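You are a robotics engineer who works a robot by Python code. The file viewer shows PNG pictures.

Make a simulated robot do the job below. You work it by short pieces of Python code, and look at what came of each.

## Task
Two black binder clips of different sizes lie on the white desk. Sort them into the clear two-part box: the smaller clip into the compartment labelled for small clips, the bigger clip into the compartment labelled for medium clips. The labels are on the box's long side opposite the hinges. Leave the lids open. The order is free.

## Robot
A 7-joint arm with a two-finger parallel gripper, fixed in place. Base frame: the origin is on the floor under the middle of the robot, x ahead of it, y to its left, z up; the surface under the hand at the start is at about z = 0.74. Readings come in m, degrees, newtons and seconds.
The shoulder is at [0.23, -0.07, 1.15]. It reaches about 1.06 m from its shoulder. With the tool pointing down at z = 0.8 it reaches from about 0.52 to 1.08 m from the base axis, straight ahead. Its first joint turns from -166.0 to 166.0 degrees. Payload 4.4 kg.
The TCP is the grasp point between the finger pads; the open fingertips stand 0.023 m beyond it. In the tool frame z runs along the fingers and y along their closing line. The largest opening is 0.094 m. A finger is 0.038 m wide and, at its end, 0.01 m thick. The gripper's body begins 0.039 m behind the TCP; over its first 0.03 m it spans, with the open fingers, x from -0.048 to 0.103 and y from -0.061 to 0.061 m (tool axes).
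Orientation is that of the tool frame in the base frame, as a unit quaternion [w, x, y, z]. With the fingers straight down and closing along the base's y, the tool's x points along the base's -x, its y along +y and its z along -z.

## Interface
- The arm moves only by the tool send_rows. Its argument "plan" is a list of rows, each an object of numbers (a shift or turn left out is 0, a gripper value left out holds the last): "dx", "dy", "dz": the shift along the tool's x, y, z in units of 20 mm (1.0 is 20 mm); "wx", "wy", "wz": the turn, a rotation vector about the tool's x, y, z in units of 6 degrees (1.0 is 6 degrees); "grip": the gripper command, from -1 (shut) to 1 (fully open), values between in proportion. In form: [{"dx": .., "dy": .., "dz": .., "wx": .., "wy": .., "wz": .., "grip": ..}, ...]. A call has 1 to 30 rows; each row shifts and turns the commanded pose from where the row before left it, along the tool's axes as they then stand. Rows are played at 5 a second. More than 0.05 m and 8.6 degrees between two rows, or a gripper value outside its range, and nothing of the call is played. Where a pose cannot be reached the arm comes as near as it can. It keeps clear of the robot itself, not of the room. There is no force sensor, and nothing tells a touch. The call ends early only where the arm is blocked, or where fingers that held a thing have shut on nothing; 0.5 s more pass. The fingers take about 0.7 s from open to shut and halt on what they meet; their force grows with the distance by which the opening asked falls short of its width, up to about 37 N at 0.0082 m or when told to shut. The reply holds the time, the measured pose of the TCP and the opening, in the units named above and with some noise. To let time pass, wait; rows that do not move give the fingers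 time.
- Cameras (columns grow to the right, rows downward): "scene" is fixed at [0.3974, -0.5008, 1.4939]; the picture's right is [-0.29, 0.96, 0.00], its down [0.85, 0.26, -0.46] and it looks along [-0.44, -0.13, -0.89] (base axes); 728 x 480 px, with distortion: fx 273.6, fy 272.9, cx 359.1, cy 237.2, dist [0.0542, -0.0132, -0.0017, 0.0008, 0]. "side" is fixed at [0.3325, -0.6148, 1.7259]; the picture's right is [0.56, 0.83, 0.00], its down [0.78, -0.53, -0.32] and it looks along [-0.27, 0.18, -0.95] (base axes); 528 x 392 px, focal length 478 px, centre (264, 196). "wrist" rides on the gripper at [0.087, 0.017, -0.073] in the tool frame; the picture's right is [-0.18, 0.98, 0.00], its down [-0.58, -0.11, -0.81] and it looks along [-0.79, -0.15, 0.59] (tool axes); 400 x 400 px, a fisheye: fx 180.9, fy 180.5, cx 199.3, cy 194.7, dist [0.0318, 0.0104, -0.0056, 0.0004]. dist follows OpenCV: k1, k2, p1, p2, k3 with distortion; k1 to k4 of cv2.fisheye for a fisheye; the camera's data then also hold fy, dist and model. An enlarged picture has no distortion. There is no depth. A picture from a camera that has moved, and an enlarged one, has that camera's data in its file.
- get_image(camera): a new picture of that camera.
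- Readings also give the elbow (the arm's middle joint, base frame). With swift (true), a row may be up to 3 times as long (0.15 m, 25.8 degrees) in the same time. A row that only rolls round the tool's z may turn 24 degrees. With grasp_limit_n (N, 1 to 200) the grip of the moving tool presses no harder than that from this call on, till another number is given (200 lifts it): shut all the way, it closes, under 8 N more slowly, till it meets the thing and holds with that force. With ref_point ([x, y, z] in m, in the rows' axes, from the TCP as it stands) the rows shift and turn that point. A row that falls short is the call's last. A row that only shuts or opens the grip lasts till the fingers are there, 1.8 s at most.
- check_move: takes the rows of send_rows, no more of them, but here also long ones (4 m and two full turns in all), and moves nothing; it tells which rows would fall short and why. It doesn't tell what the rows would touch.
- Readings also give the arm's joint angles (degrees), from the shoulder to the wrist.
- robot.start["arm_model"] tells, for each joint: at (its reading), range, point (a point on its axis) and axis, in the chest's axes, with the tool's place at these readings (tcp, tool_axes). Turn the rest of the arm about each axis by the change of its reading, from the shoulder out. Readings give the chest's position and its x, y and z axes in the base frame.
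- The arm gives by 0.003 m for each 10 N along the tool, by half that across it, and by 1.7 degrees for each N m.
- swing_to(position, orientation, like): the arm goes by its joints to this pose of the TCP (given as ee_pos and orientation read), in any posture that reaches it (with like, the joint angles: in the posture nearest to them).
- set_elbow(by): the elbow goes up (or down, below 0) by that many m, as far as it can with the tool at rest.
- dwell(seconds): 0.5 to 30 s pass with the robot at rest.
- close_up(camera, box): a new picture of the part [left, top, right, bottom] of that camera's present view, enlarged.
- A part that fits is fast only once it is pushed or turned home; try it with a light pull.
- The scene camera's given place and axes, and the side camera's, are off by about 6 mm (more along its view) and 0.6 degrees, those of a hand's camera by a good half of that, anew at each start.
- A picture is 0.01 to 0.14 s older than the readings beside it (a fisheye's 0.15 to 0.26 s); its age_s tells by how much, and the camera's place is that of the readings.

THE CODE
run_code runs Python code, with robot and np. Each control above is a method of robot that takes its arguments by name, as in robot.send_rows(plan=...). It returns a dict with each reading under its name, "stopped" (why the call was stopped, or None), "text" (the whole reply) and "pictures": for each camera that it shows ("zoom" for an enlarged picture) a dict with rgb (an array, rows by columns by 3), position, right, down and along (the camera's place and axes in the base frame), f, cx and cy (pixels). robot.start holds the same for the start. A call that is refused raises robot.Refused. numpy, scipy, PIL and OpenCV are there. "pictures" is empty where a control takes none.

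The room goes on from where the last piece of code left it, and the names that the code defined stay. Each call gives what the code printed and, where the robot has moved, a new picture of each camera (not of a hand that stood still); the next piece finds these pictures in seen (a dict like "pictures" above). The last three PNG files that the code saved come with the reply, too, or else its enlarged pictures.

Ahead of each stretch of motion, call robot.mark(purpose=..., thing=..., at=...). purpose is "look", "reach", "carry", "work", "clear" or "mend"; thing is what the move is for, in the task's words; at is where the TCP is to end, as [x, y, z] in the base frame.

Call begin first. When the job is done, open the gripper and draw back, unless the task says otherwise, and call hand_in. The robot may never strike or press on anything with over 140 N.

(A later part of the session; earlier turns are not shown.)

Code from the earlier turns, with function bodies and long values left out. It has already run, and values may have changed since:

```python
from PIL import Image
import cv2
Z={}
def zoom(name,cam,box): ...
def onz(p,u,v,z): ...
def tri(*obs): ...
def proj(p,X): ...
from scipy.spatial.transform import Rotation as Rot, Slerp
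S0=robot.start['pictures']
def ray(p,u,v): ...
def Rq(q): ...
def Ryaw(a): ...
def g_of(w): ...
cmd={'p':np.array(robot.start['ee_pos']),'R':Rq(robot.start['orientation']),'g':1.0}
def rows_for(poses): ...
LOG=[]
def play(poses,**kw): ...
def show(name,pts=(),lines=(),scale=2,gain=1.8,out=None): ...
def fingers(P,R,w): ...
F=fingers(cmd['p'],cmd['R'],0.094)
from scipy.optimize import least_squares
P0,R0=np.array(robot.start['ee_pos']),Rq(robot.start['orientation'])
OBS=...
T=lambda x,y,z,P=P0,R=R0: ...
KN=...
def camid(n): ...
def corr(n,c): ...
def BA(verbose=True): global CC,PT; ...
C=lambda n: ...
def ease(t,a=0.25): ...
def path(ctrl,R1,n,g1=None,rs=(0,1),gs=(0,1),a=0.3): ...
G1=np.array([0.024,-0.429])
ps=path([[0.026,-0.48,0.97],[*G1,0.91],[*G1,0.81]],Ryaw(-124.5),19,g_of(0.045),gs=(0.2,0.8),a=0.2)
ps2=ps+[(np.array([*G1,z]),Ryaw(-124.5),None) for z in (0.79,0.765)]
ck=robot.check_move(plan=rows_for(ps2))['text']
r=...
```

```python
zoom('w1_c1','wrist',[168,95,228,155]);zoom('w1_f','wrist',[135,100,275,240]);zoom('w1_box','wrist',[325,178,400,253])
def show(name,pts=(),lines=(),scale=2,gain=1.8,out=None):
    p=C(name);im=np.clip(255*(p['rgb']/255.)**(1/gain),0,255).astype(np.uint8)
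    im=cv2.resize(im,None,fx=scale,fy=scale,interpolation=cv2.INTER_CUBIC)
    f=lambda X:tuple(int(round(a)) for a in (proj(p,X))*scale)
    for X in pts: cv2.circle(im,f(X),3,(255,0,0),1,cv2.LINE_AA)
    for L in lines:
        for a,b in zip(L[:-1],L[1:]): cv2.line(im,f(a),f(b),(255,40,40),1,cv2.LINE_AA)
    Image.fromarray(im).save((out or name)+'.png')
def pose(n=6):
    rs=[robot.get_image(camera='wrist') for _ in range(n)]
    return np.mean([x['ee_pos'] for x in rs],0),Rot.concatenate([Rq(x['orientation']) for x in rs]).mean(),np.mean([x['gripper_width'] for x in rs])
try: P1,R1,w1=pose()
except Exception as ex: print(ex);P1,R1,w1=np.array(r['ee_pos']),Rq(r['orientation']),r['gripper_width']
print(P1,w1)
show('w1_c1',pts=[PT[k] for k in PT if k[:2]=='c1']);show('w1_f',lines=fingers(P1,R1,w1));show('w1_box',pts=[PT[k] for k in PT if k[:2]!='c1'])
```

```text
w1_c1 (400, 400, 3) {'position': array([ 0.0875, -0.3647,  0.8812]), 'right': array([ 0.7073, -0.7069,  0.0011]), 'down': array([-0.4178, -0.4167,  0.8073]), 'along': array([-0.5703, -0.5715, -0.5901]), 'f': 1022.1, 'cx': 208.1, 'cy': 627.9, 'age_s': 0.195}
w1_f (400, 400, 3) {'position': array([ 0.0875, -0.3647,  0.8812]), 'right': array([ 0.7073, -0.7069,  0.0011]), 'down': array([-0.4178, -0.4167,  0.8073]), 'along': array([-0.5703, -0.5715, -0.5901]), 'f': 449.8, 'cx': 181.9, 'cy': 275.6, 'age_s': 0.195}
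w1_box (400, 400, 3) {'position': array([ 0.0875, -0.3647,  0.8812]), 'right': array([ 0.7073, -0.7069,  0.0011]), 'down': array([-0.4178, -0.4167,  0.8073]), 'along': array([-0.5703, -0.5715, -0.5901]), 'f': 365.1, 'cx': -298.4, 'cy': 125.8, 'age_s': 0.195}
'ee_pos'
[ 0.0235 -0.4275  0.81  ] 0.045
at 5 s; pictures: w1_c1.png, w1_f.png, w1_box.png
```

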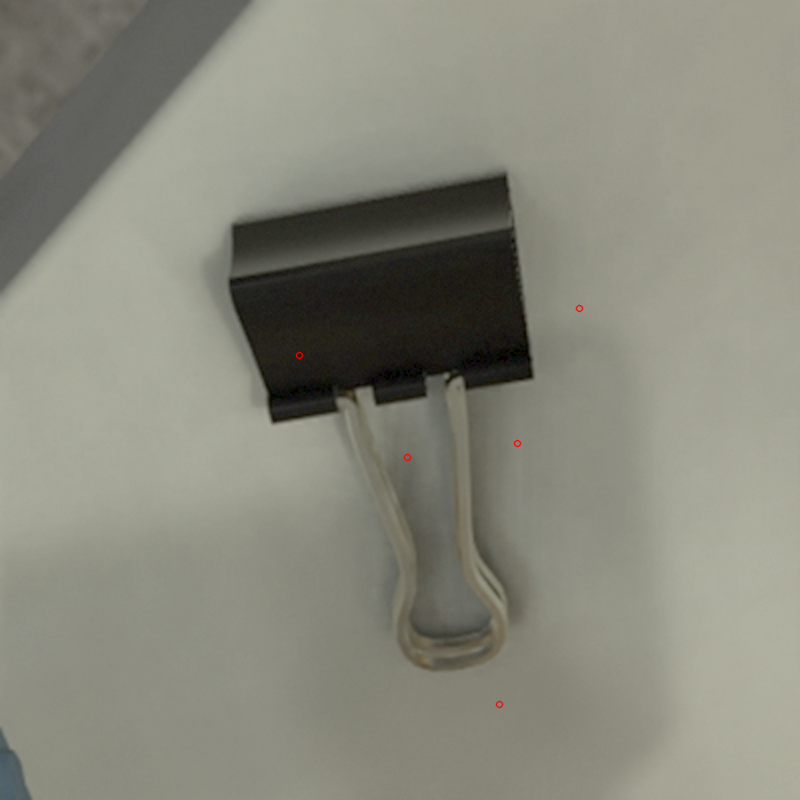

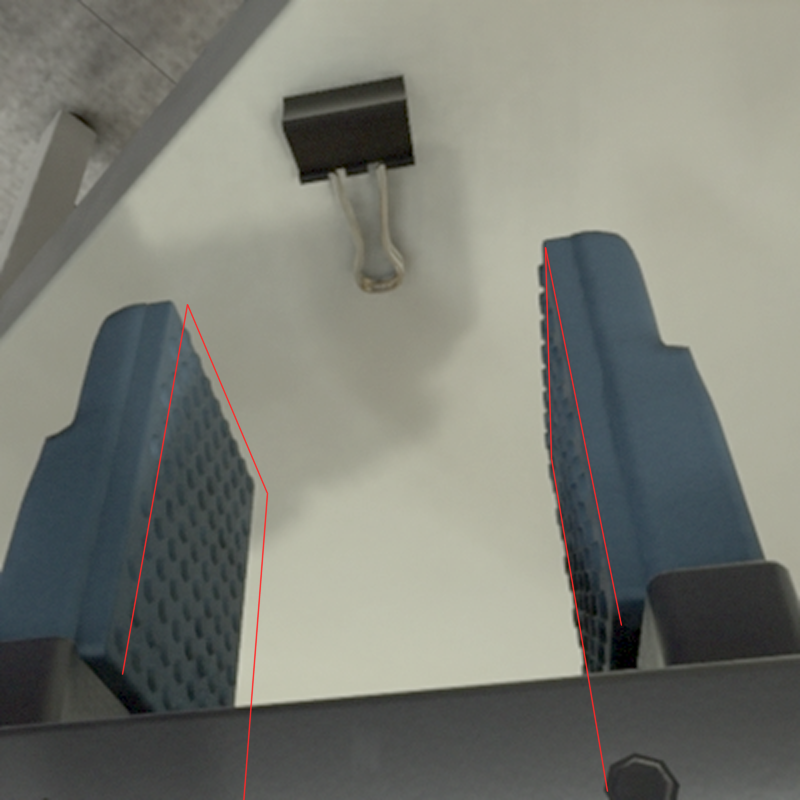

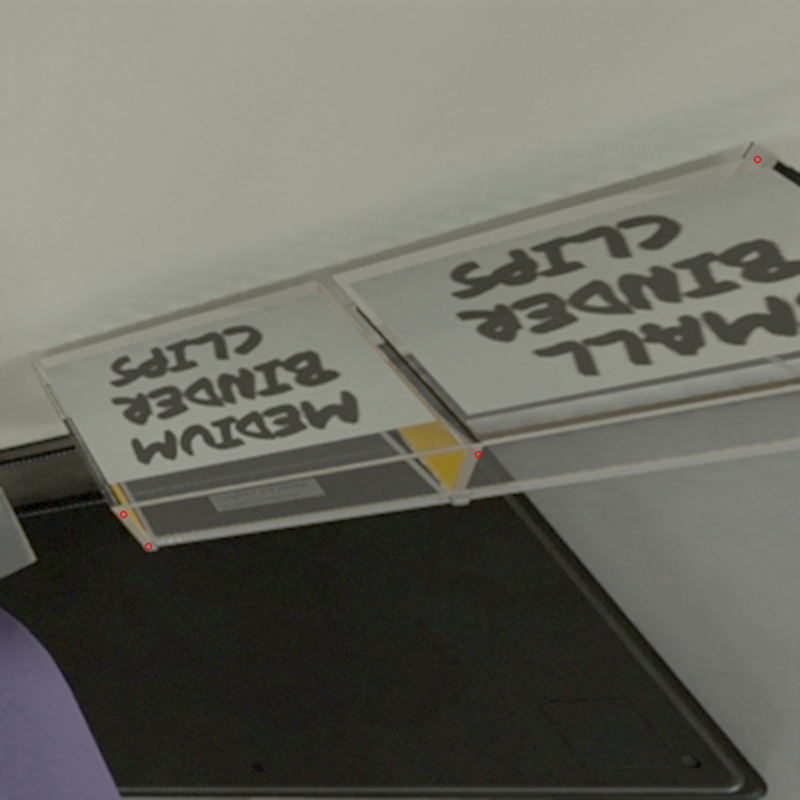

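```python
def add(k,n,u,v,s=2): OBS.setdefault(k,[]).append((n,u/s,v/s))
add('c1_ta','w1_c1',231,282);add('c1_tb','w1_c1',513,232);add('c1_wa','w1_c1',345,399);add('c1_wb','w1_c1',456,381);add('c1_tip','w1_c1',452,660)
add('rim_ml','w1_box',116,508);add('rim_cl','w1_box',473,448);add('bot_sl','w1_box',752,143)
e=0.001
KN[:]=[(T(.019,-.047-e,.023),'w_fl',485/2,154/2),(T(-.019,-.047-e,.023),'w_fl',630/2,378/2),(T(.019,.047+e,.023),'w_fr',139/2,217/2),(T(-.019,.047+e,.023),'w_fr',103/2,448/2),
(T(-.019,-.047-e,.023),'c_hand',441/2,683/2),(T(-.019,.047+e,.023),'c_hand',961/2,813/2),
(T(.019,-.0225-e,.023,P1,R1),'w1_f',173/2,301/2),(T(-.019,-.0225-e,.023,P1,R1),'w1_f',254/2,485/2),(T(.019,.0225+e,.023,P1,R1),'w1_f',543/2,241/2)]
BA()
for k in('c1_ta','c1_tb','c1_wa','c1_wb','c1_tip'):print(k,R1.inv().apply(PT[k]-P1))
def ctri(*obs):
    A=np.zeros((3,3));b=np.zeros(3)
    for n,u,v in obs:
        o,d=ray(C(n),u,v);M=np.eye(3)-np.outer(d,d);A+=M;b+=M@o
    return np.linalg.solve(A,b)
print('bottom b',ctri(('w1_c1',507/2,174/2),('c_c1',371,328),('s_c1',342,243)))
show('w1_c1',pts=[PT[k] for k in PT if k[:2]=='c1']);show('w1_f',lines=fingers(P1,R1,w1+2*e))
```

```text
cost 25.014836914277222 112 max 2.9519793367920655
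[[ 0.0002 -0.0008 -0.0125  0.0039 -0.0008 -0.0052]
 [-0.0003 -0.005  -0.0073  0.0021  0.0014  0.0033]
 [-0.0034  0.0011  0.001   0.0065  0.0008  0.0011]]
rim_ml [ 0.0777 -0.7335  0.7995] [0.0007 0.001  0.0013]
rim_mh [ 0.0785 -0.7968  0.7991] [0.0008 0.0012 0.0014]
rim_cl [ 0.1606 -0.7316  0.8003] [0.0008 0.001  0.0013]
rim_sl [ 0.2439 -0.7299  0.7976] [0.0009 0.001  0.0016]
bot_sl [ 0.2452 -0.7287  0.7386] [0.0008 0.0011 0.0015]
c1_tip [ 0.0101 -0.442   0.7391] [0.0005 0.0004 0.0011]
c1_wa [ 0.0225 -0.4186  0.7423] [0.0005 0.0004 0.0011]
c1_wb [ 0.0291 -0.4231  0.7425] [0.0005 0.0004 0.0011]
c1_ta [ 0.0243 -0.4061  0.7453] [0.0005 0.0003 0.0011]
c1_tb [ 0.0401 -0.4171  0.7454] [0.0005 0.0003 0.0011]
c1_ta [ 0.0182 -0.0113  0.0647]
c1_tb [0.0181 0.0079 0.0646]
c1_wa [ 0.0069 -0.0059  0.0677]
c1_wb [0.0069 0.0022 0.0675]
c1_tip [-0.0194 -0.0028  0.0709]
bottom b [ 0.0401 -0.4167  0.7377]
at 5 s; pictures: w1_c1.png, w1_f.png
```

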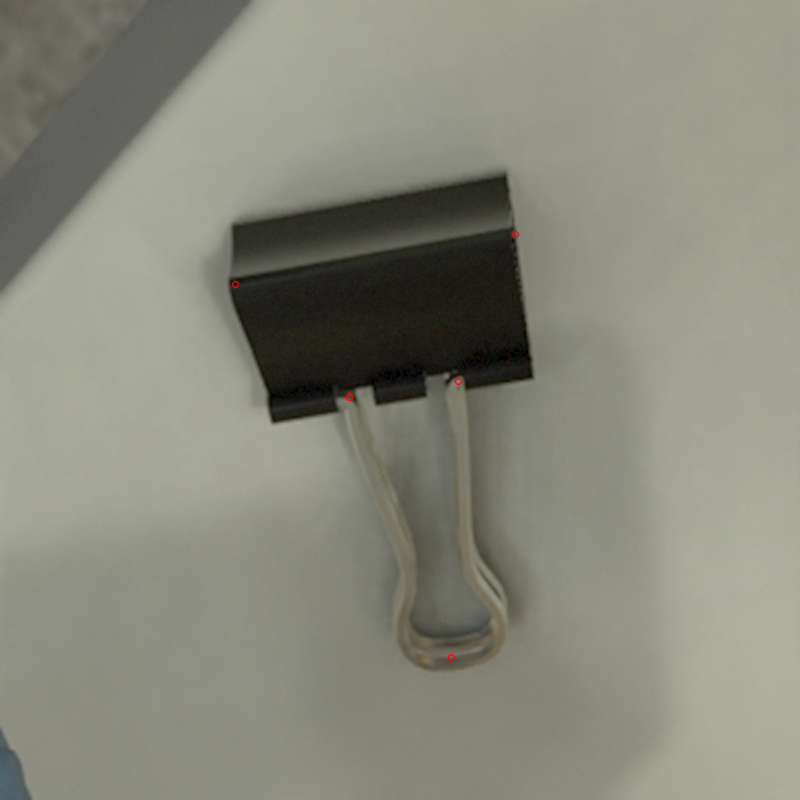

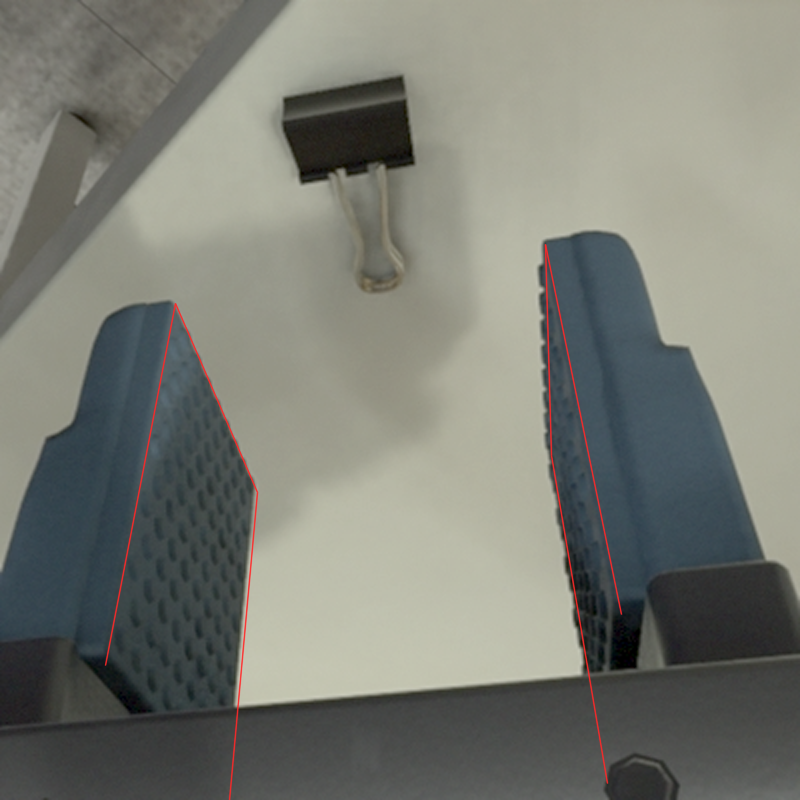

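```python
tg=cmd['p']+R1.apply([0.0045,-0.0018,0]);tg[2]=0.762
robot.mark(purpose='reach',thing='smaller binder clip',at=list(map(float,tg)))
r=play(path([[tg[0],tg[1],0.79],tg],cmd['R'],6,g_of(0.036)))
P2,R2,w2=np.array(r['ee_pos']),Rq(r['orientation']),r['gripper_width']
zoom('w2_c1','wrist',[150,115,250,215])
show('w2_c1',pts=[PT[k] for k in PT if k[:2]=='c1'],lines=fingers(P2,R2,w2+2*e))
```

```text
clock: 6.3
ee_pos: [0.0259, -0.4253, 0.7632]
orientation: [-0.002, 0.885, 0.466, -0.001]
gripper_width: 0.0349
joint angles: [128.8, 59.3, 9.1, 128.7, 46.1, -11.1, -45.2]
elbow: [-0.028, -0.4042, 1.35]
joints allow a turn about the tool's z of: [260.0, -290.0]
chest position: [0.2311, -0.0015, 1.1494]
chest axes: [[1.0, 0.0, -0.0004], [0.0, 1.0, 0.0011], [0.0004, -0.0011, 1.0]]
cmd [ 0.0251 -0.4243  0.762 ] err [ 0.0008 -0.001   0.0012] [0.1494 0.2081 0.0384]
w2_c1 (400, 400, 3) {'position': array([ 0.0884, -0.3604,  0.8352]), 'right': array([ 0.7058, -0.7084, -0.0023]), 'down': array([-0.4173, -0.4185,  0.8067]), 'along': array([-0.5724, -0.5684, -0.591 ]), 'f': 663.9, 'cx': 196.9, 'cy': 321.1, 'age_s': 0.208}
at 6 s; pictures: scene, wrist, side, w2_c1.png
```

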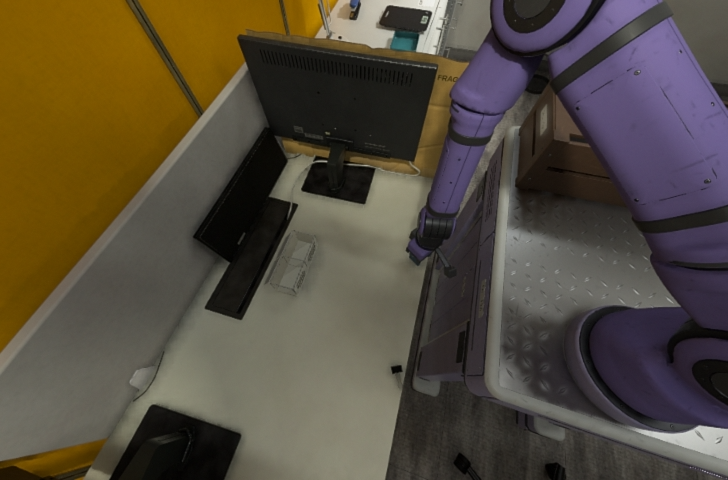

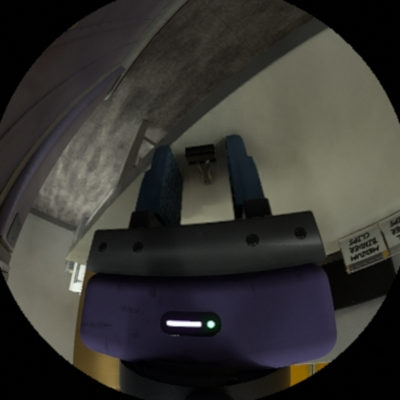

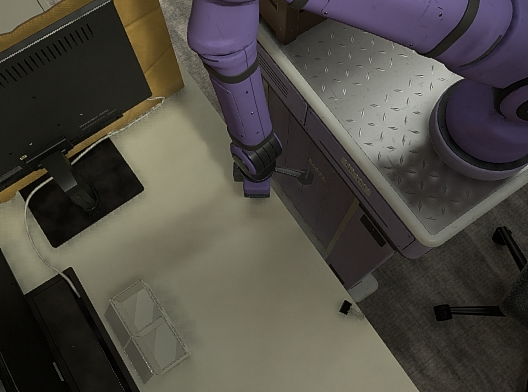

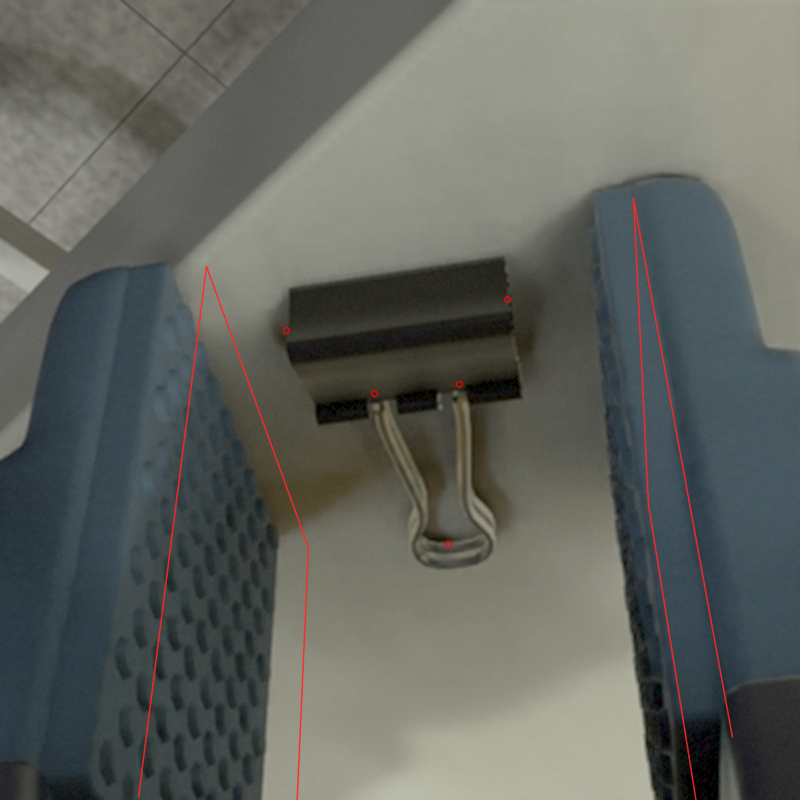

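```python
r=play([(cmd['p'],cmd['R'],-1.0)],grasp_limit_n=15)
zoom('w3_c1','wrist',[150,115,250,215])
for rr in [robot.start]+LOG:
    if 'wrist' in rr['pictures']:
        p=rr['pictures']['wrist'];R=Rq(rr['orientation'])
        print(R.inv().apply(p['position']-np.array(rr['ee_pos'])),R.inv().apply(p['along']),R.inv().apply(p['right']),p['position'])
show('w3_c1')
```

```text
clock: 7.5
ee_pos: [0.026, -0.4251, 0.7633]
orientation: [-0.001, 0.885, 0.466, -0.001]
gripper_width: 0.0187
joint angles: [128.9, 59.3, 9.2, 128.8, 45.9, -11.1, -45.1]
elbow: [-0.0276, -0.4026, 1.3555]
joints allow a turn about the tool's z of: [260.0, -290.0]
chest position: [0.2311, -0.0015, 1.1494]
chest axes: [[1.0, 0.0, -0.0004], [0.0, 1.0, 0.0011], [0.0004, -0.0011, 1.0]]
cmd [ 0.0251 -0.4243  0.762 ] err [ 0.0009 -0.0008  0.0013] [0.048  0.1547 0.0384]
w3_c1 (400, 400, 3) {'position': array([ 0.0886, -0.3602,  0.8353]), 'right': array([ 0.7054, -0.7088, -0.0006]), 'down': array([-0.4187, -0.4174,  0.8066]), 'along': array([-0.572 , -0.5686, -0.5912]), 'f': 663.9, 'cx': 196.9, 'cy': 321.1, 'age_s': 0.209}
[ 0.0865  0.0185 -0.0716] [-0.7922 -0.1511  0.5913] [-0.1872  0.9823  0.0003] [-0.0565 -0.5964  1.0869]
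at 8 s; pictures: scene, wrist, side, w3_c1.png
```

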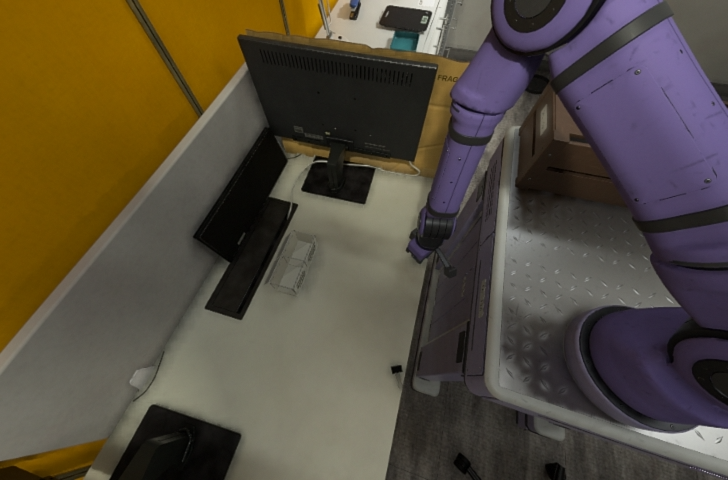

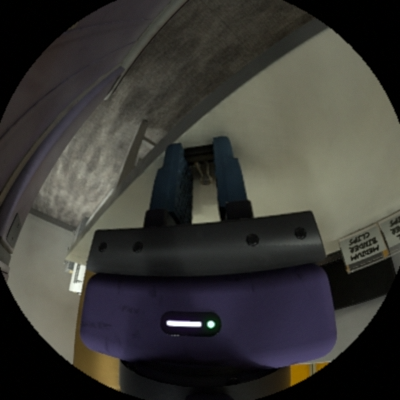

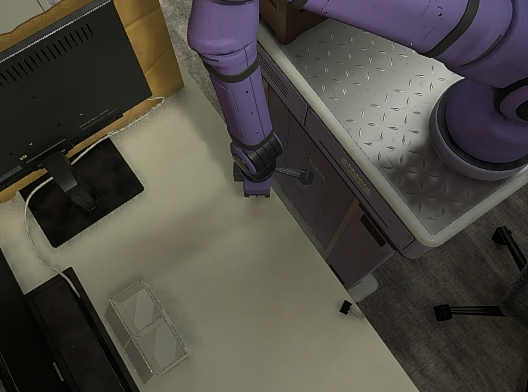

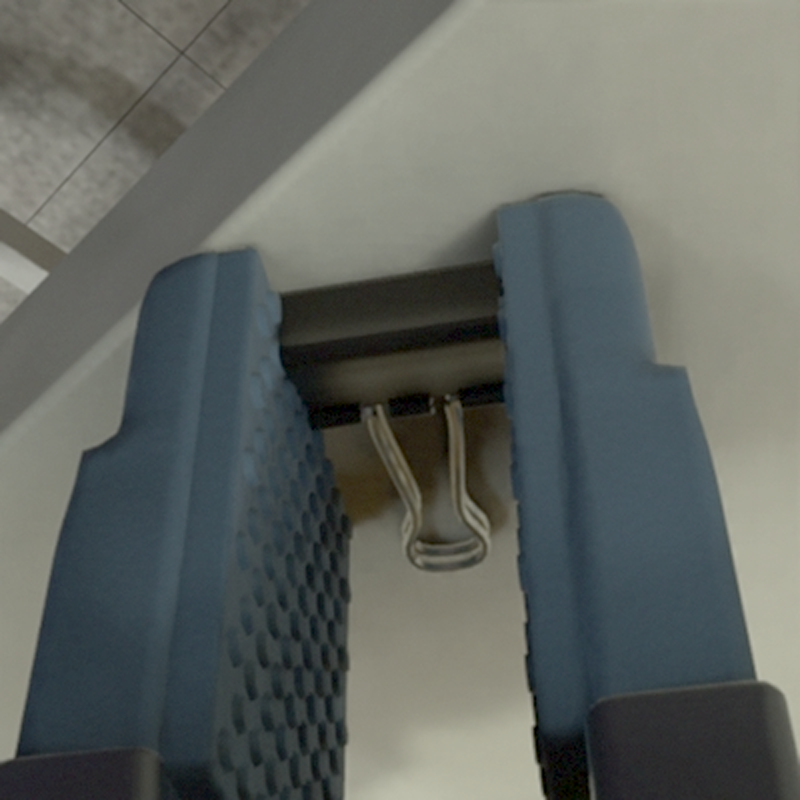

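```python
MNT=np.array([0.087,0.017,-0.073])
p0=S0['wrist'];AM=R0.inv().as_matrix()@np.c_[p0['right'],p0['down'],p0['along']]
def tcp_of(n):
    p=Z[n];R=Rot.from_matrix(np.c_[p['right'],p['down'],p['along']]@AM.T);return p['position']-R.apply(MNT),R
def kn(n,x,y,u,v,ref=None): return (T(x,y,.023,*tcp_of(ref or n)),n,u/2,v/2)
KN[:]=[kn('w_fl',.019,-.047-e,485,154),kn('w_fl',-.019,-.047-e,630,378),kn('w_fr',.019,.047+e,139,217),kn('w_fr',-.019,.047+e,103,448),
kn('c_hand',-.019,-.047-e,441,683,'w_fl'),kn('c_hand',-.019,.047+e,961,813,'w_fl'),
kn('w1_f',.019,-.0225-e,173,301),kn('w1_f',-.019,-.0225-e,254,485),kn('w1_f',.019,.0225+e,543,241),
kn('w2_c1',.019,-.0175-e,170,263),kn('w2_c1',-.019,-.0175-e,278,538),kn('w2_c1',.019,.0175+e,593,190)]
add('c1_ta','w2_c1',287,350);add('c1_tb','w2_c1',513,319);add('c1_wa','w2_c1',380,405);add('c1_wb','w2_c1',460,396);add('c1_tip','w2_c1',454,559)
BA()
for n in('w_fl','w1_f','w2_c1','w3_c1'):print(tcp_of(n)[0])
for n,q in (('s_box',(285,341)),('c_box',(218,367)),('s_box',(213,213)),('c_box',(292,202))):print(n,onz(C(n),*q,PT['rim_cl'][2]))
ps=path([[cmd['p'][0],cmd['p'][1],0.90],[0.203,-0.761,0.94],[0.203,-0.761,0.845]],Ryaw(-88.8),15,rs=(0.1,0.9))
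print(robot.check_move(plan=rows_for(ps+[(np.array([0.203,-0.761,z]),Ryaw(-88.8),None) for z in (0.81,0.77)]))['text'])
print(np.array([q[0] for q in ps]))
```

```text
cost 17.93916624621348 128 max 1.828804970751168
[[ 0.0003 -0.0008 -0.0062  0.0032  0.     -0.0033]
 [ 0.0004 -0.0039 -0.0029  0.0024  0.0021  0.0055]
 [-0.0028 -0.0012  0.0017 -0.0016  0.0028  0.0046]]
rim_ml [ 0.0783 -0.731   0.8008] [0.0007 0.0008 0.001 ]
rim_mh [ 0.079  -0.7938  0.8001] [0.0008 0.001  0.0012]
rim_cl [ 0.1607 -0.7292  0.8016] [0.0007 0.0008 0.001 ]
rim_sl [ 0.2435 -0.7276  0.7997] [0.0009 0.0008 0.0013]
bot_sl [ 0.2445 -0.7267  0.7403] [0.0008 0.0009 0.0011]
c1_tip [ 0.0121 -0.4416  0.7407] [0.0004 0.0004 0.0007]
c1_wa [ 0.0243 -0.4184  0.7436] [0.0004 0.0003 0.0007]
c1_wb [ 0.0308 -0.4229  0.7439] [0.0004 0.0003 0.0007]
c1_ta [ 0.0261 -0.4061  0.7469] [0.0004 0.0003 0.0007]
c1_tb [ 0.0417 -0.417   0.747 ] [0.0004 0.0003 0.0007]
[ 0.0305 -0.6133  1.0139]
[ 0.0245 -0.4273  0.8083]
[ 0.0252 -0.4226  0.7622]
[ 0.0254 -0.4224  0.7623]
s_box [ 0.2447 -0.7908  0.8016]
c_box [ 0.2453 -0.7895  0.8016]
s_box [ 0.1618 -0.7906  0.8016]
c_box [ 0.1628 -0.7907  0.8016]
every row is in reach
[[ 0.0251 -0.4244  0.7669]
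 [ 0.0263 -0.4265  0.7813]
 [ 0.0309 -0.4353  0.8034]
 [ 0.0414 -0.4552  0.8289]
 [ 0.0579 -0.4864  0.8527]
 [ 0.0766 -0.5218  0.8704]
 [ 0.0962 -0.5589  0.8831]
 [ 0.1163 -0.597   0.8916]
 [ 0.1367 -0.6355  0.8962]
 [ 0.1572 -0.6743  0.8963]
 [ 0.1769 -0.7116  0.8907]
 [ 0.1919 -0.7399  0.8792]
 [ 0.2004 -0.7561  0.8634]
 [ 0.2028 -0.7607  0.8499]
 [ 0.203  -0.761   0.845 ]]
at 8 s; pictures: scene, wrist, side
```

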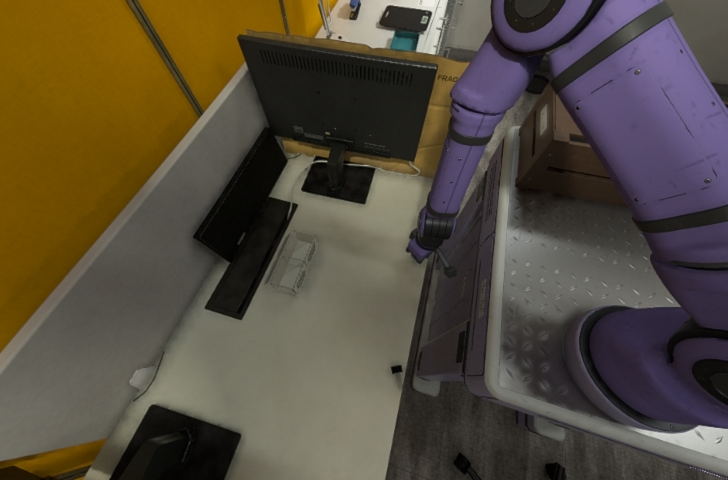

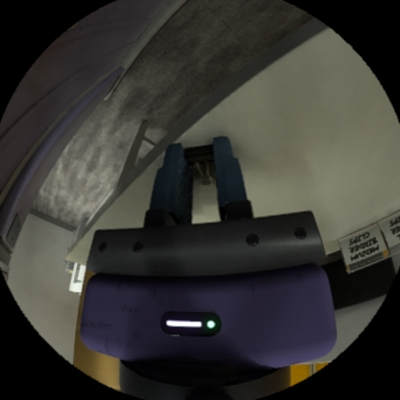

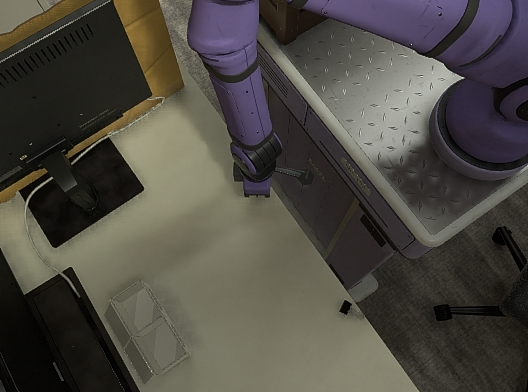

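```python
B1=[0.2025,-0.7585]
robot.mark(purpose='carry',thing='smaller binder clip to the compartment labelled for small clips',at=[*B1,0.769])
r=play(path([[cmd['p'][0],cmd['p'][1],0.90],[*B1,0.93],[*B1,0.843]],Ryaw(-88.8),15,rs=(0.1,0.9)))
zoom('w4_box','wrist',[110,70,310,230]);zoom('c4','scene',[262,215,342,300]);zoom('s4','side',[100,280,210,390])
print(tcp_of('w4_box')[0])
F=fingers(*tcp_of('w4_box'),0.0207);bp=[PT[k] for k in PT if k[:2]!='c1']
for n in('w4_box','c4','s4'):show(n,pts=bp,lines=F)
```

```text
clock: 10.9
ee_pos: [0.2026, -0.7572, 0.8428]
orientation: [0.001, 0.701, 0.714, -0.002]
gripper_width: 0.0187
joint angles: [77.7, 62.8, -22.5, 86.6, 34.3, 37.3, -27.8]
elbow: [0.308, -0.4962, 1.3268]
joints allow a turn about the tool's z of: [220.0, -210.0]
chest position: [0.2316, -0.0021, 1.1493]
chest axes: [[1.0, 0.0001, -0.0008], [-0.0001, 1.0, 0.0015], [0.0008, -0.0015, 1.0]]
cmd [ 0.2025 -0.7585  0.843 ] err [ 0.0001  0.0013 -0.0002] [-0.2438  0.0784 -0.1472]
w4_box (400, 400, 3) {'position': array([ 0.217 , -0.6696,  0.9141]), 'right': array([ 0.9857, -0.1686, -0.0001]), 'down': array([-0.0991, -0.5799,  0.8086]), 'along': array([-0.1364, -0.797 , -0.5884]), 'f': 273.4, 'cx': 172.9, 'cy': 297.2, 'age_s': 0.215}
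c4 (479, 728, 3) {'position': array([ 0.3974, -0.5008,  1.4939]), 'right': array([-0.2927,  0.9562,  0.    ]), 'down': array([ 0.8486,  0.2597, -0.4609]), 'along': array([-0.4407, -0.1349, -0.8874]), 'f': 1540.2, 'cx': 683.8, 'cy': 125.1, 'age_s': 0.107}
s4 (392, 528, 3) {'position': array([ 0.3325, -0.6148,  1.7259]), 'right': array([0.563 , 0.8265, 0.    ]), 'down': array([ 0.7825, -0.533 , -0.3219]), 'along': array([-0.266 ,  0.1812, -0.9468]), 'f': 1702.0, 'cx': 652.4, 'cy': -299.3, 'age_s': 0.118}
[ 0.2016 -0.7572  0.8414]
at 11 s; pictures: scene, wrist, side, w4_box.png, c4.png, s4.png
```

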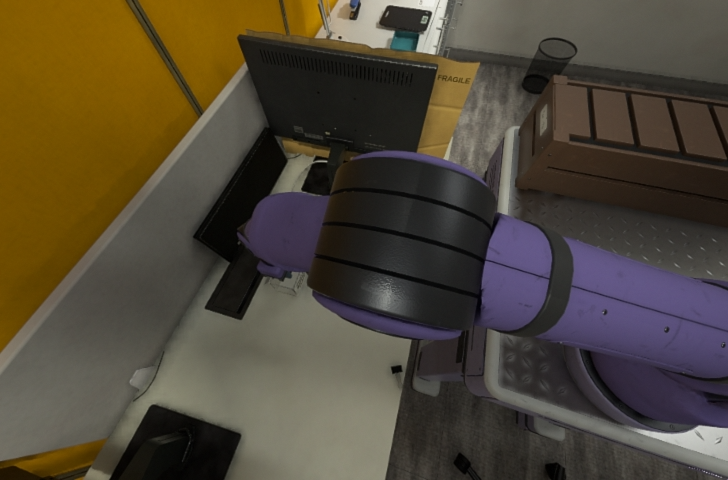

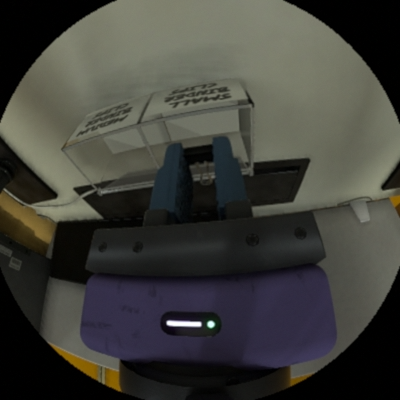

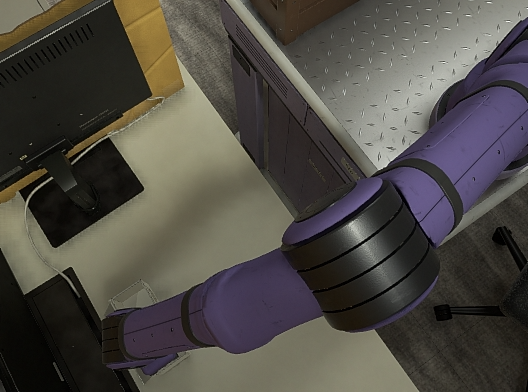

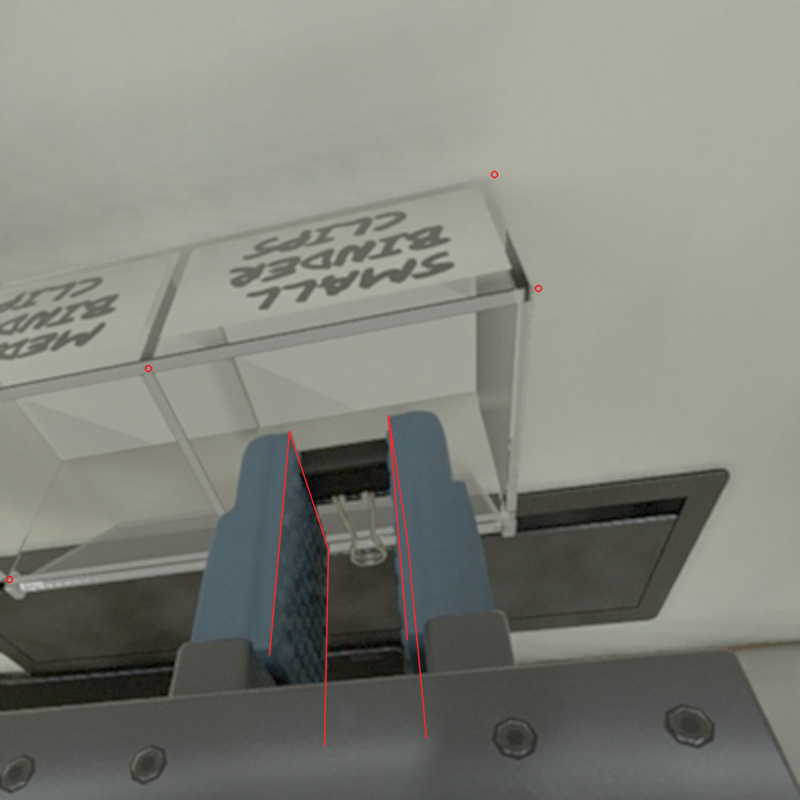

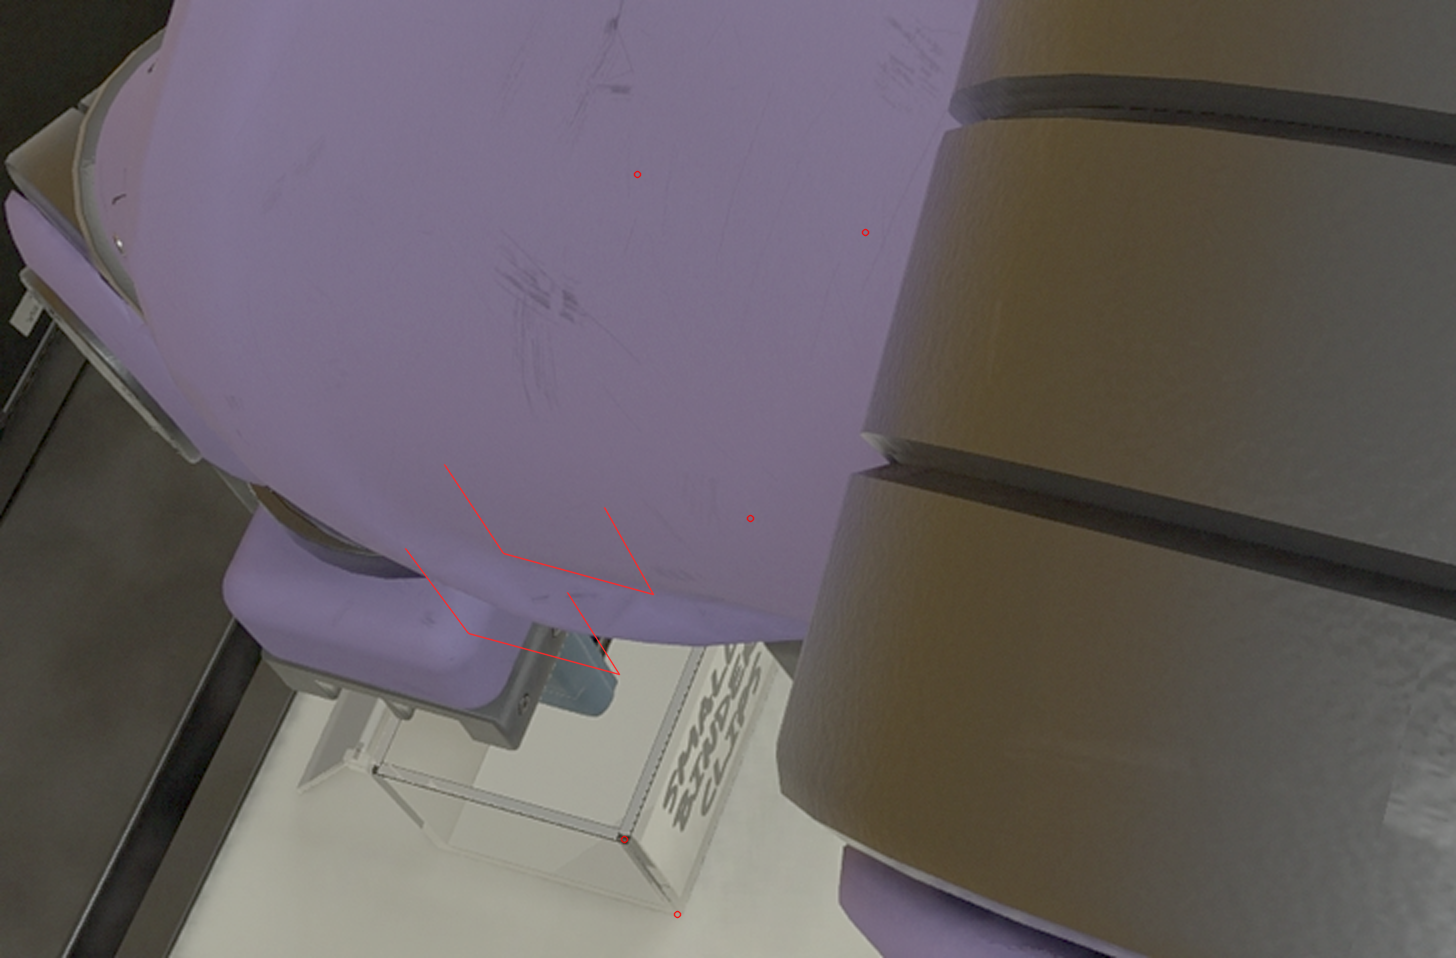

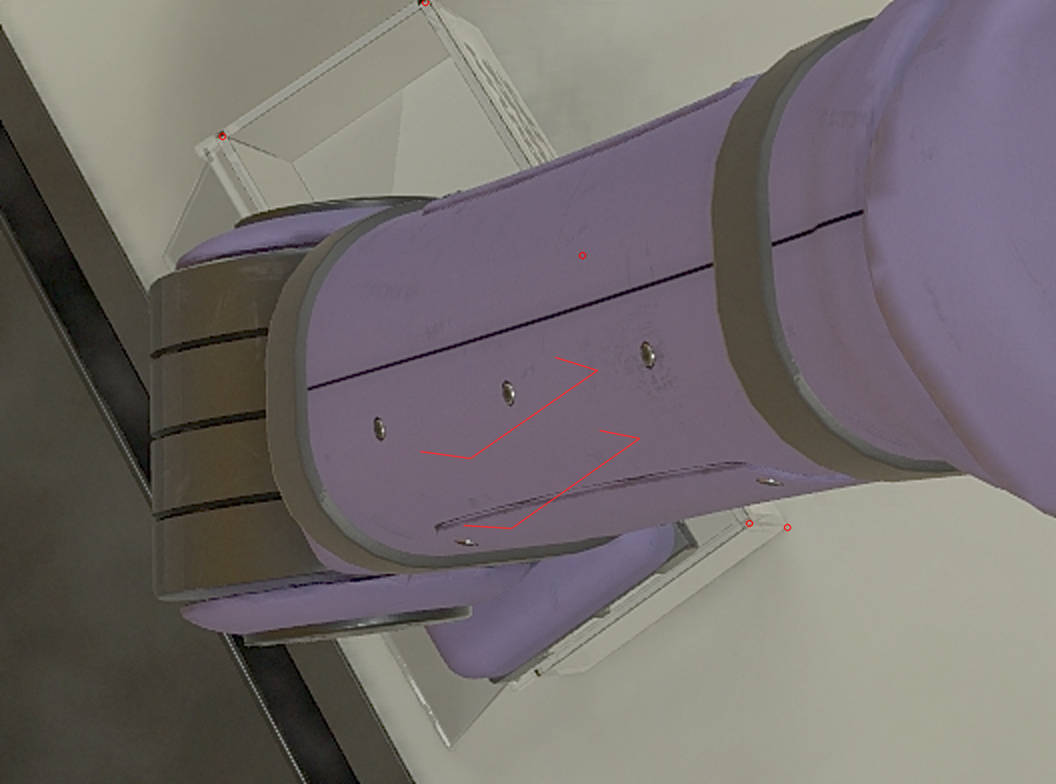

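```python
zoom('w4_r','wrist',[200,75,300,185]);zoom('w4_l','wrist',[55,95,165,205])
add('rim_sl','w4_box',523,294);add('rim_cl','w4_box',147,367);add('bot_sl','w4_box',488,176)
OBS['rim_sh']=[('s_box',285,341),('c_box',218,367)];add('rim_sh','w4_box',510,514)
KN.append(kn('c4',.019,.0104,618,680,'w4_box'))
BA()
P4,R4=tcp_of('w4_box')
for k in PT:
    if k[:2]!='c1':print(k,R4.inv().apply(PT[k]-P4))
P3,R3=tcp_of('w3_c1')
for k in PT:
    if k[:2]=='c1':print(k,R3.inv().apply(PT[k]-P3))
bp=[PT[k] for k in PT if k[:2]!='c1']
for n in('w4_r','w4_l'):show(n,pts=bp,lines=F)
```

```text
w4_r (400, 400, 3) {'position': array([ 0.217 , -0.6696,  0.9141]), 'right': array([ 0.9857, -0.1686, -0.0001]), 'down': array([-0.0991, -0.5799,  0.8086]), 'along': array([-0.1364, -0.797 , -0.5884]), 'f': 495.3, 'cx': 19.8, 'cy': 426.4, 'age_s': 0.215}
w4_l (400, 400, 3) {'position': array([ 0.217 , -0.6696,  0.9141]), 'right': array([ 0.9857, -0.1686, -0.0001]), 'down': array([-0.0991, -0.5799,  0.8086]), 'along': array([-0.1364, -0.797 , -0.5884]), 'f': 428.8, 'cx': 482.0, 'cy': 351.6, 'age_s': 0.215}
cost 23.468946214815276 142 max 1.7517447936416364
[[-0.0004 -0.0007 -0.0049  0.0033  0.0007  0.0004]
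 [-0.0016 -0.0034 -0.0017  0.0036  0.005   0.0091]
 [-0.0024 -0.001   0.0017  0.0004 -0.0001  0.0064]]
rim_ml [ 0.0773 -0.7308  0.8008] [0.0005 0.0006 0.0009]
rim_mh [ 0.0777 -0.7935  0.8005] [0.0005 0.0007 0.0011]
rim_cl [ 0.1597 -0.7294  0.8012] [0.0004 0.0005 0.0009]
rim_sl [ 0.2417 -0.7283  0.7995] [0.0005 0.0006 0.0012]
bot_sl [ 0.2433 -0.7269  0.7404] [0.0004 0.0006 0.001 ]
c1_tip [ 0.0121 -0.4415  0.7408] [0.0004 0.0004 0.0007]
c1_wa [ 0.0244 -0.4183  0.7437] [0.0004 0.0003 0.0007]
c1_wb [ 0.0309 -0.4229  0.7439] [0.0004 0.0003 0.0007]
c1_ta [ 0.0263 -0.4061  0.747 ] [0.0004 0.0003 0.0007]
c1_tb [ 0.0419 -0.417   0.7471] [0.0003 0.0003 0.0007]
rim_sh [ 0.2428 -0.7913  0.7993] [0.0005 0.0009 0.0016]
rim_ml [ 0.0288 -0.1238  0.0406]
rim_mh [-0.0338 -0.1245  0.0411]
rim_cl [ 0.0287 -0.0413  0.0401]
rim_sl [0.0282 0.0406 0.0418]
bot_sl [0.0298 0.0423 0.1009]
rim_sh [-0.0348  0.0406  0.0422]
c1_tip [-0.0233 -0.0002  0.0215]
c1_wa [ 0.0028 -0.0032  0.0186]
c1_wb [0.0027 0.0047 0.0184]
c1_ta [ 0.014  -0.0085  0.0153]
c1_tb [0.0137 0.0105 0.0152]
at 11 s; pictures: w4_r.png, w4_l.png
```

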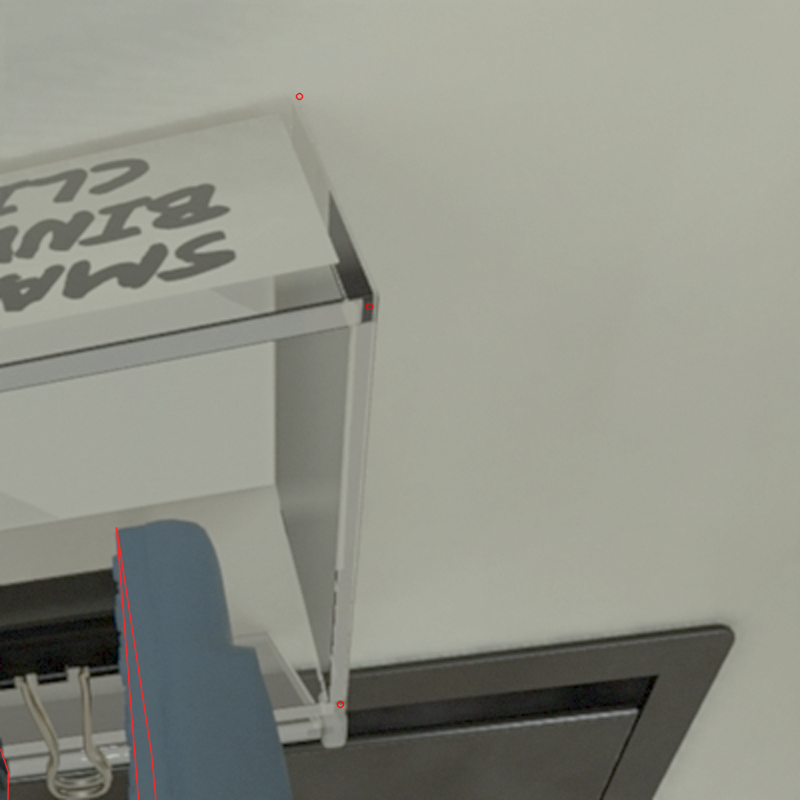

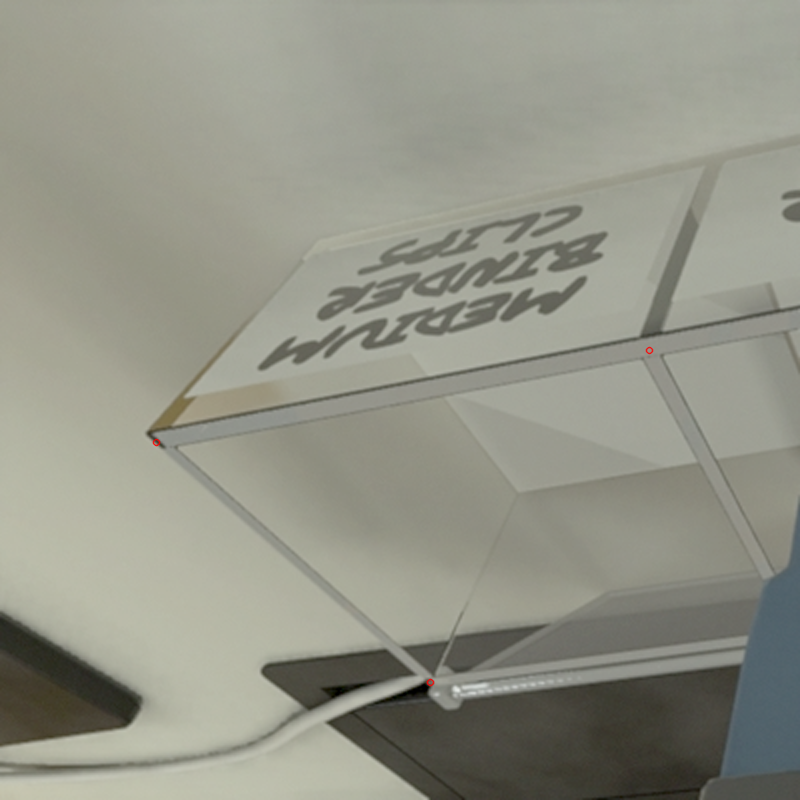

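```python
print('knuckle',ctri(('w4_r',335/2,740/2),('c4',350/2,762/2),('s4',517/2,685/2)),ctri(('w4_l',447/2,703/2),('s4',202/2,150/2),('w_box',42,156)))
r=play(path([[0.2022,-0.7585,0.7725]],cmd['R'],8))
zoom('w5','wrist',[110,100,310,270]);print(tcp_of('w5')[0]);show('w5',pts=bp)
```

```text
knuckle [ 0.2427 -0.7971  0.8011] [ 0.0784 -0.7993  0.8019]
clock: 13.0
ee_pos: [0.2032, -0.7584, 0.7738]
orientation: [0.001, 0.701, 0.714, -0.002]
gripper_width: 0.0187
joint angles: [79.5, 69.5, -20.0, 83.1, 35.6, 33.5, -28.5]
elbow: [0.2973, -0.5151, 1.2769]
joints allow a turn about the tool's z of: [220.0, -210.0]
chest position: [0.2316, -0.0021, 1.1493]
chest axes: [[1.0, 0.0, -0.0008], [0.0, 1.0, 0.0016], [0.0008, -0.0016, 1.0]]
cmd [ 0.2022 -0.7585  0.7725] err [0.001  0.0001 0.0013] [-0.2438  0.0784 -0.1472]
w5 (400, 400, 3) {'position': array([ 0.2172, -0.6695,  0.8462]), 'right': array([ 0.9861, -0.1659,  0.0013]), 'down': array([-0.0987, -0.5804,  0.8084]), 'along': array([-0.1334, -0.7973, -0.5887]), 'f': 296.4, 'cx': 173.6, 'cy': 222.6, 'age_s': 0.201}
[ 0.2022 -0.7571  0.7735]
at 13 s; pictures: scene, wrist, side, w5.png
```

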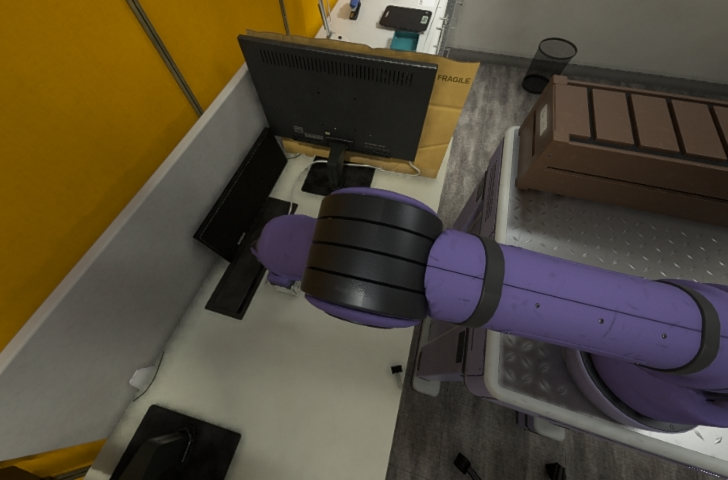

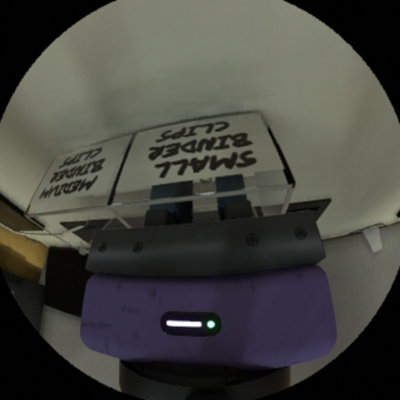

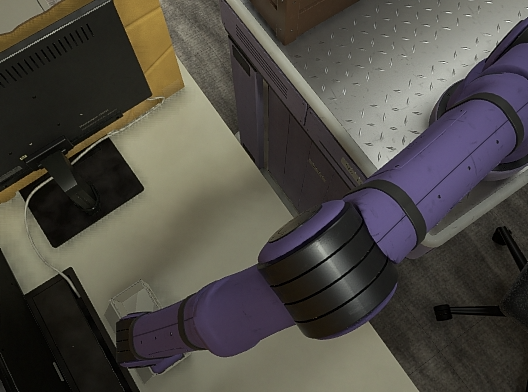

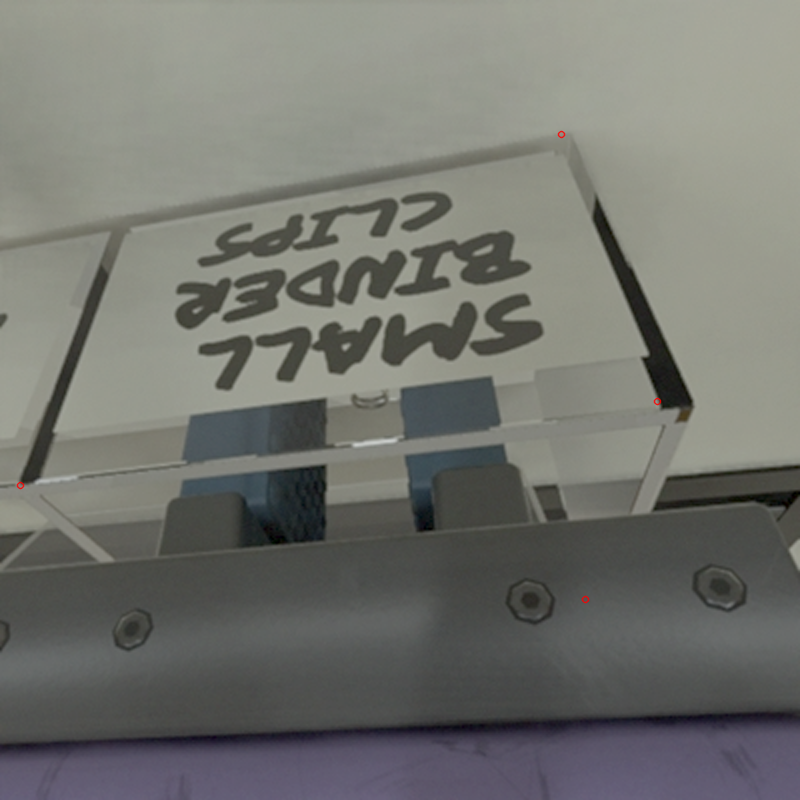

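```python
zoom('c5','scene',[262,265,312,305]);zoom('s5','side',[100,270,210,390])
for n in('c5','s5'):show(n,pts=bp)
for n,pts in (('s_c2',[(305,154,.745),(250,266,.745),(418,298,.742),(243,116,.751),(188,229,.751),(180,230,.741)]),('c_c2',[(424,210,.745),(287,238,.745),(394,430,.742),(407,119,.751),(271,148,.751),(266,146,.741)])):
    print(n,[onz(C(n),*q) for q in pts])
```

```text
c5 (479, 728, 3) {'position': array([ 0.3974, -0.5008,  1.4939]), 'right': array([-0.2927,  0.9562,  0.    ]), 'down': array([ 0.8486,  0.2597, -0.4609]), 'along': array([-0.4407, -0.1349, -0.8874]), 'f': 3278.6, 'cx': 1223.6, 'cy': -333.0, 'age_s': 0.094}
s5 (392, 528, 3) {'position': array([ 0.3325, -0.6148,  1.7259]), 'right': array([0.563 , 0.8265, 0.    ]), 'down': array([ 0.7825, -0.533 , -0.3219]), 'along': array([-0.266 ,  0.1812, -0.9468]), 'f': 1560.2, 'cx': 620.1, 'cy': -241.7, 'age_s': 0.105}
s_c2 [array([ 0.3447, -0.4068,  0.745 ]), array([ 0.3562, -0.4299,  0.745 ]), array([ 0.3808, -0.4047,  0.742 ]), array([ 0.3314, -0.4139,  0.751 ]), array([ 0.3431, -0.437 ,  0.751 ]), array([ 0.3424, -0.4367,  0.741 ])]
c_c2 [array([ 0.3449, -0.4074,  0.745 ]), array([ 0.3564, -0.4302,  0.745 ]), array([ 0.3807, -0.4047,  0.742 ]), array([ 0.3316, -0.4143,  0.751 ]), array([ 0.3433, -0.4369,  0.751 ]), array([ 0.3425, -0.437 ,  0.741 ])]
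at 13 s; pictures: c5.png, s5.png
```

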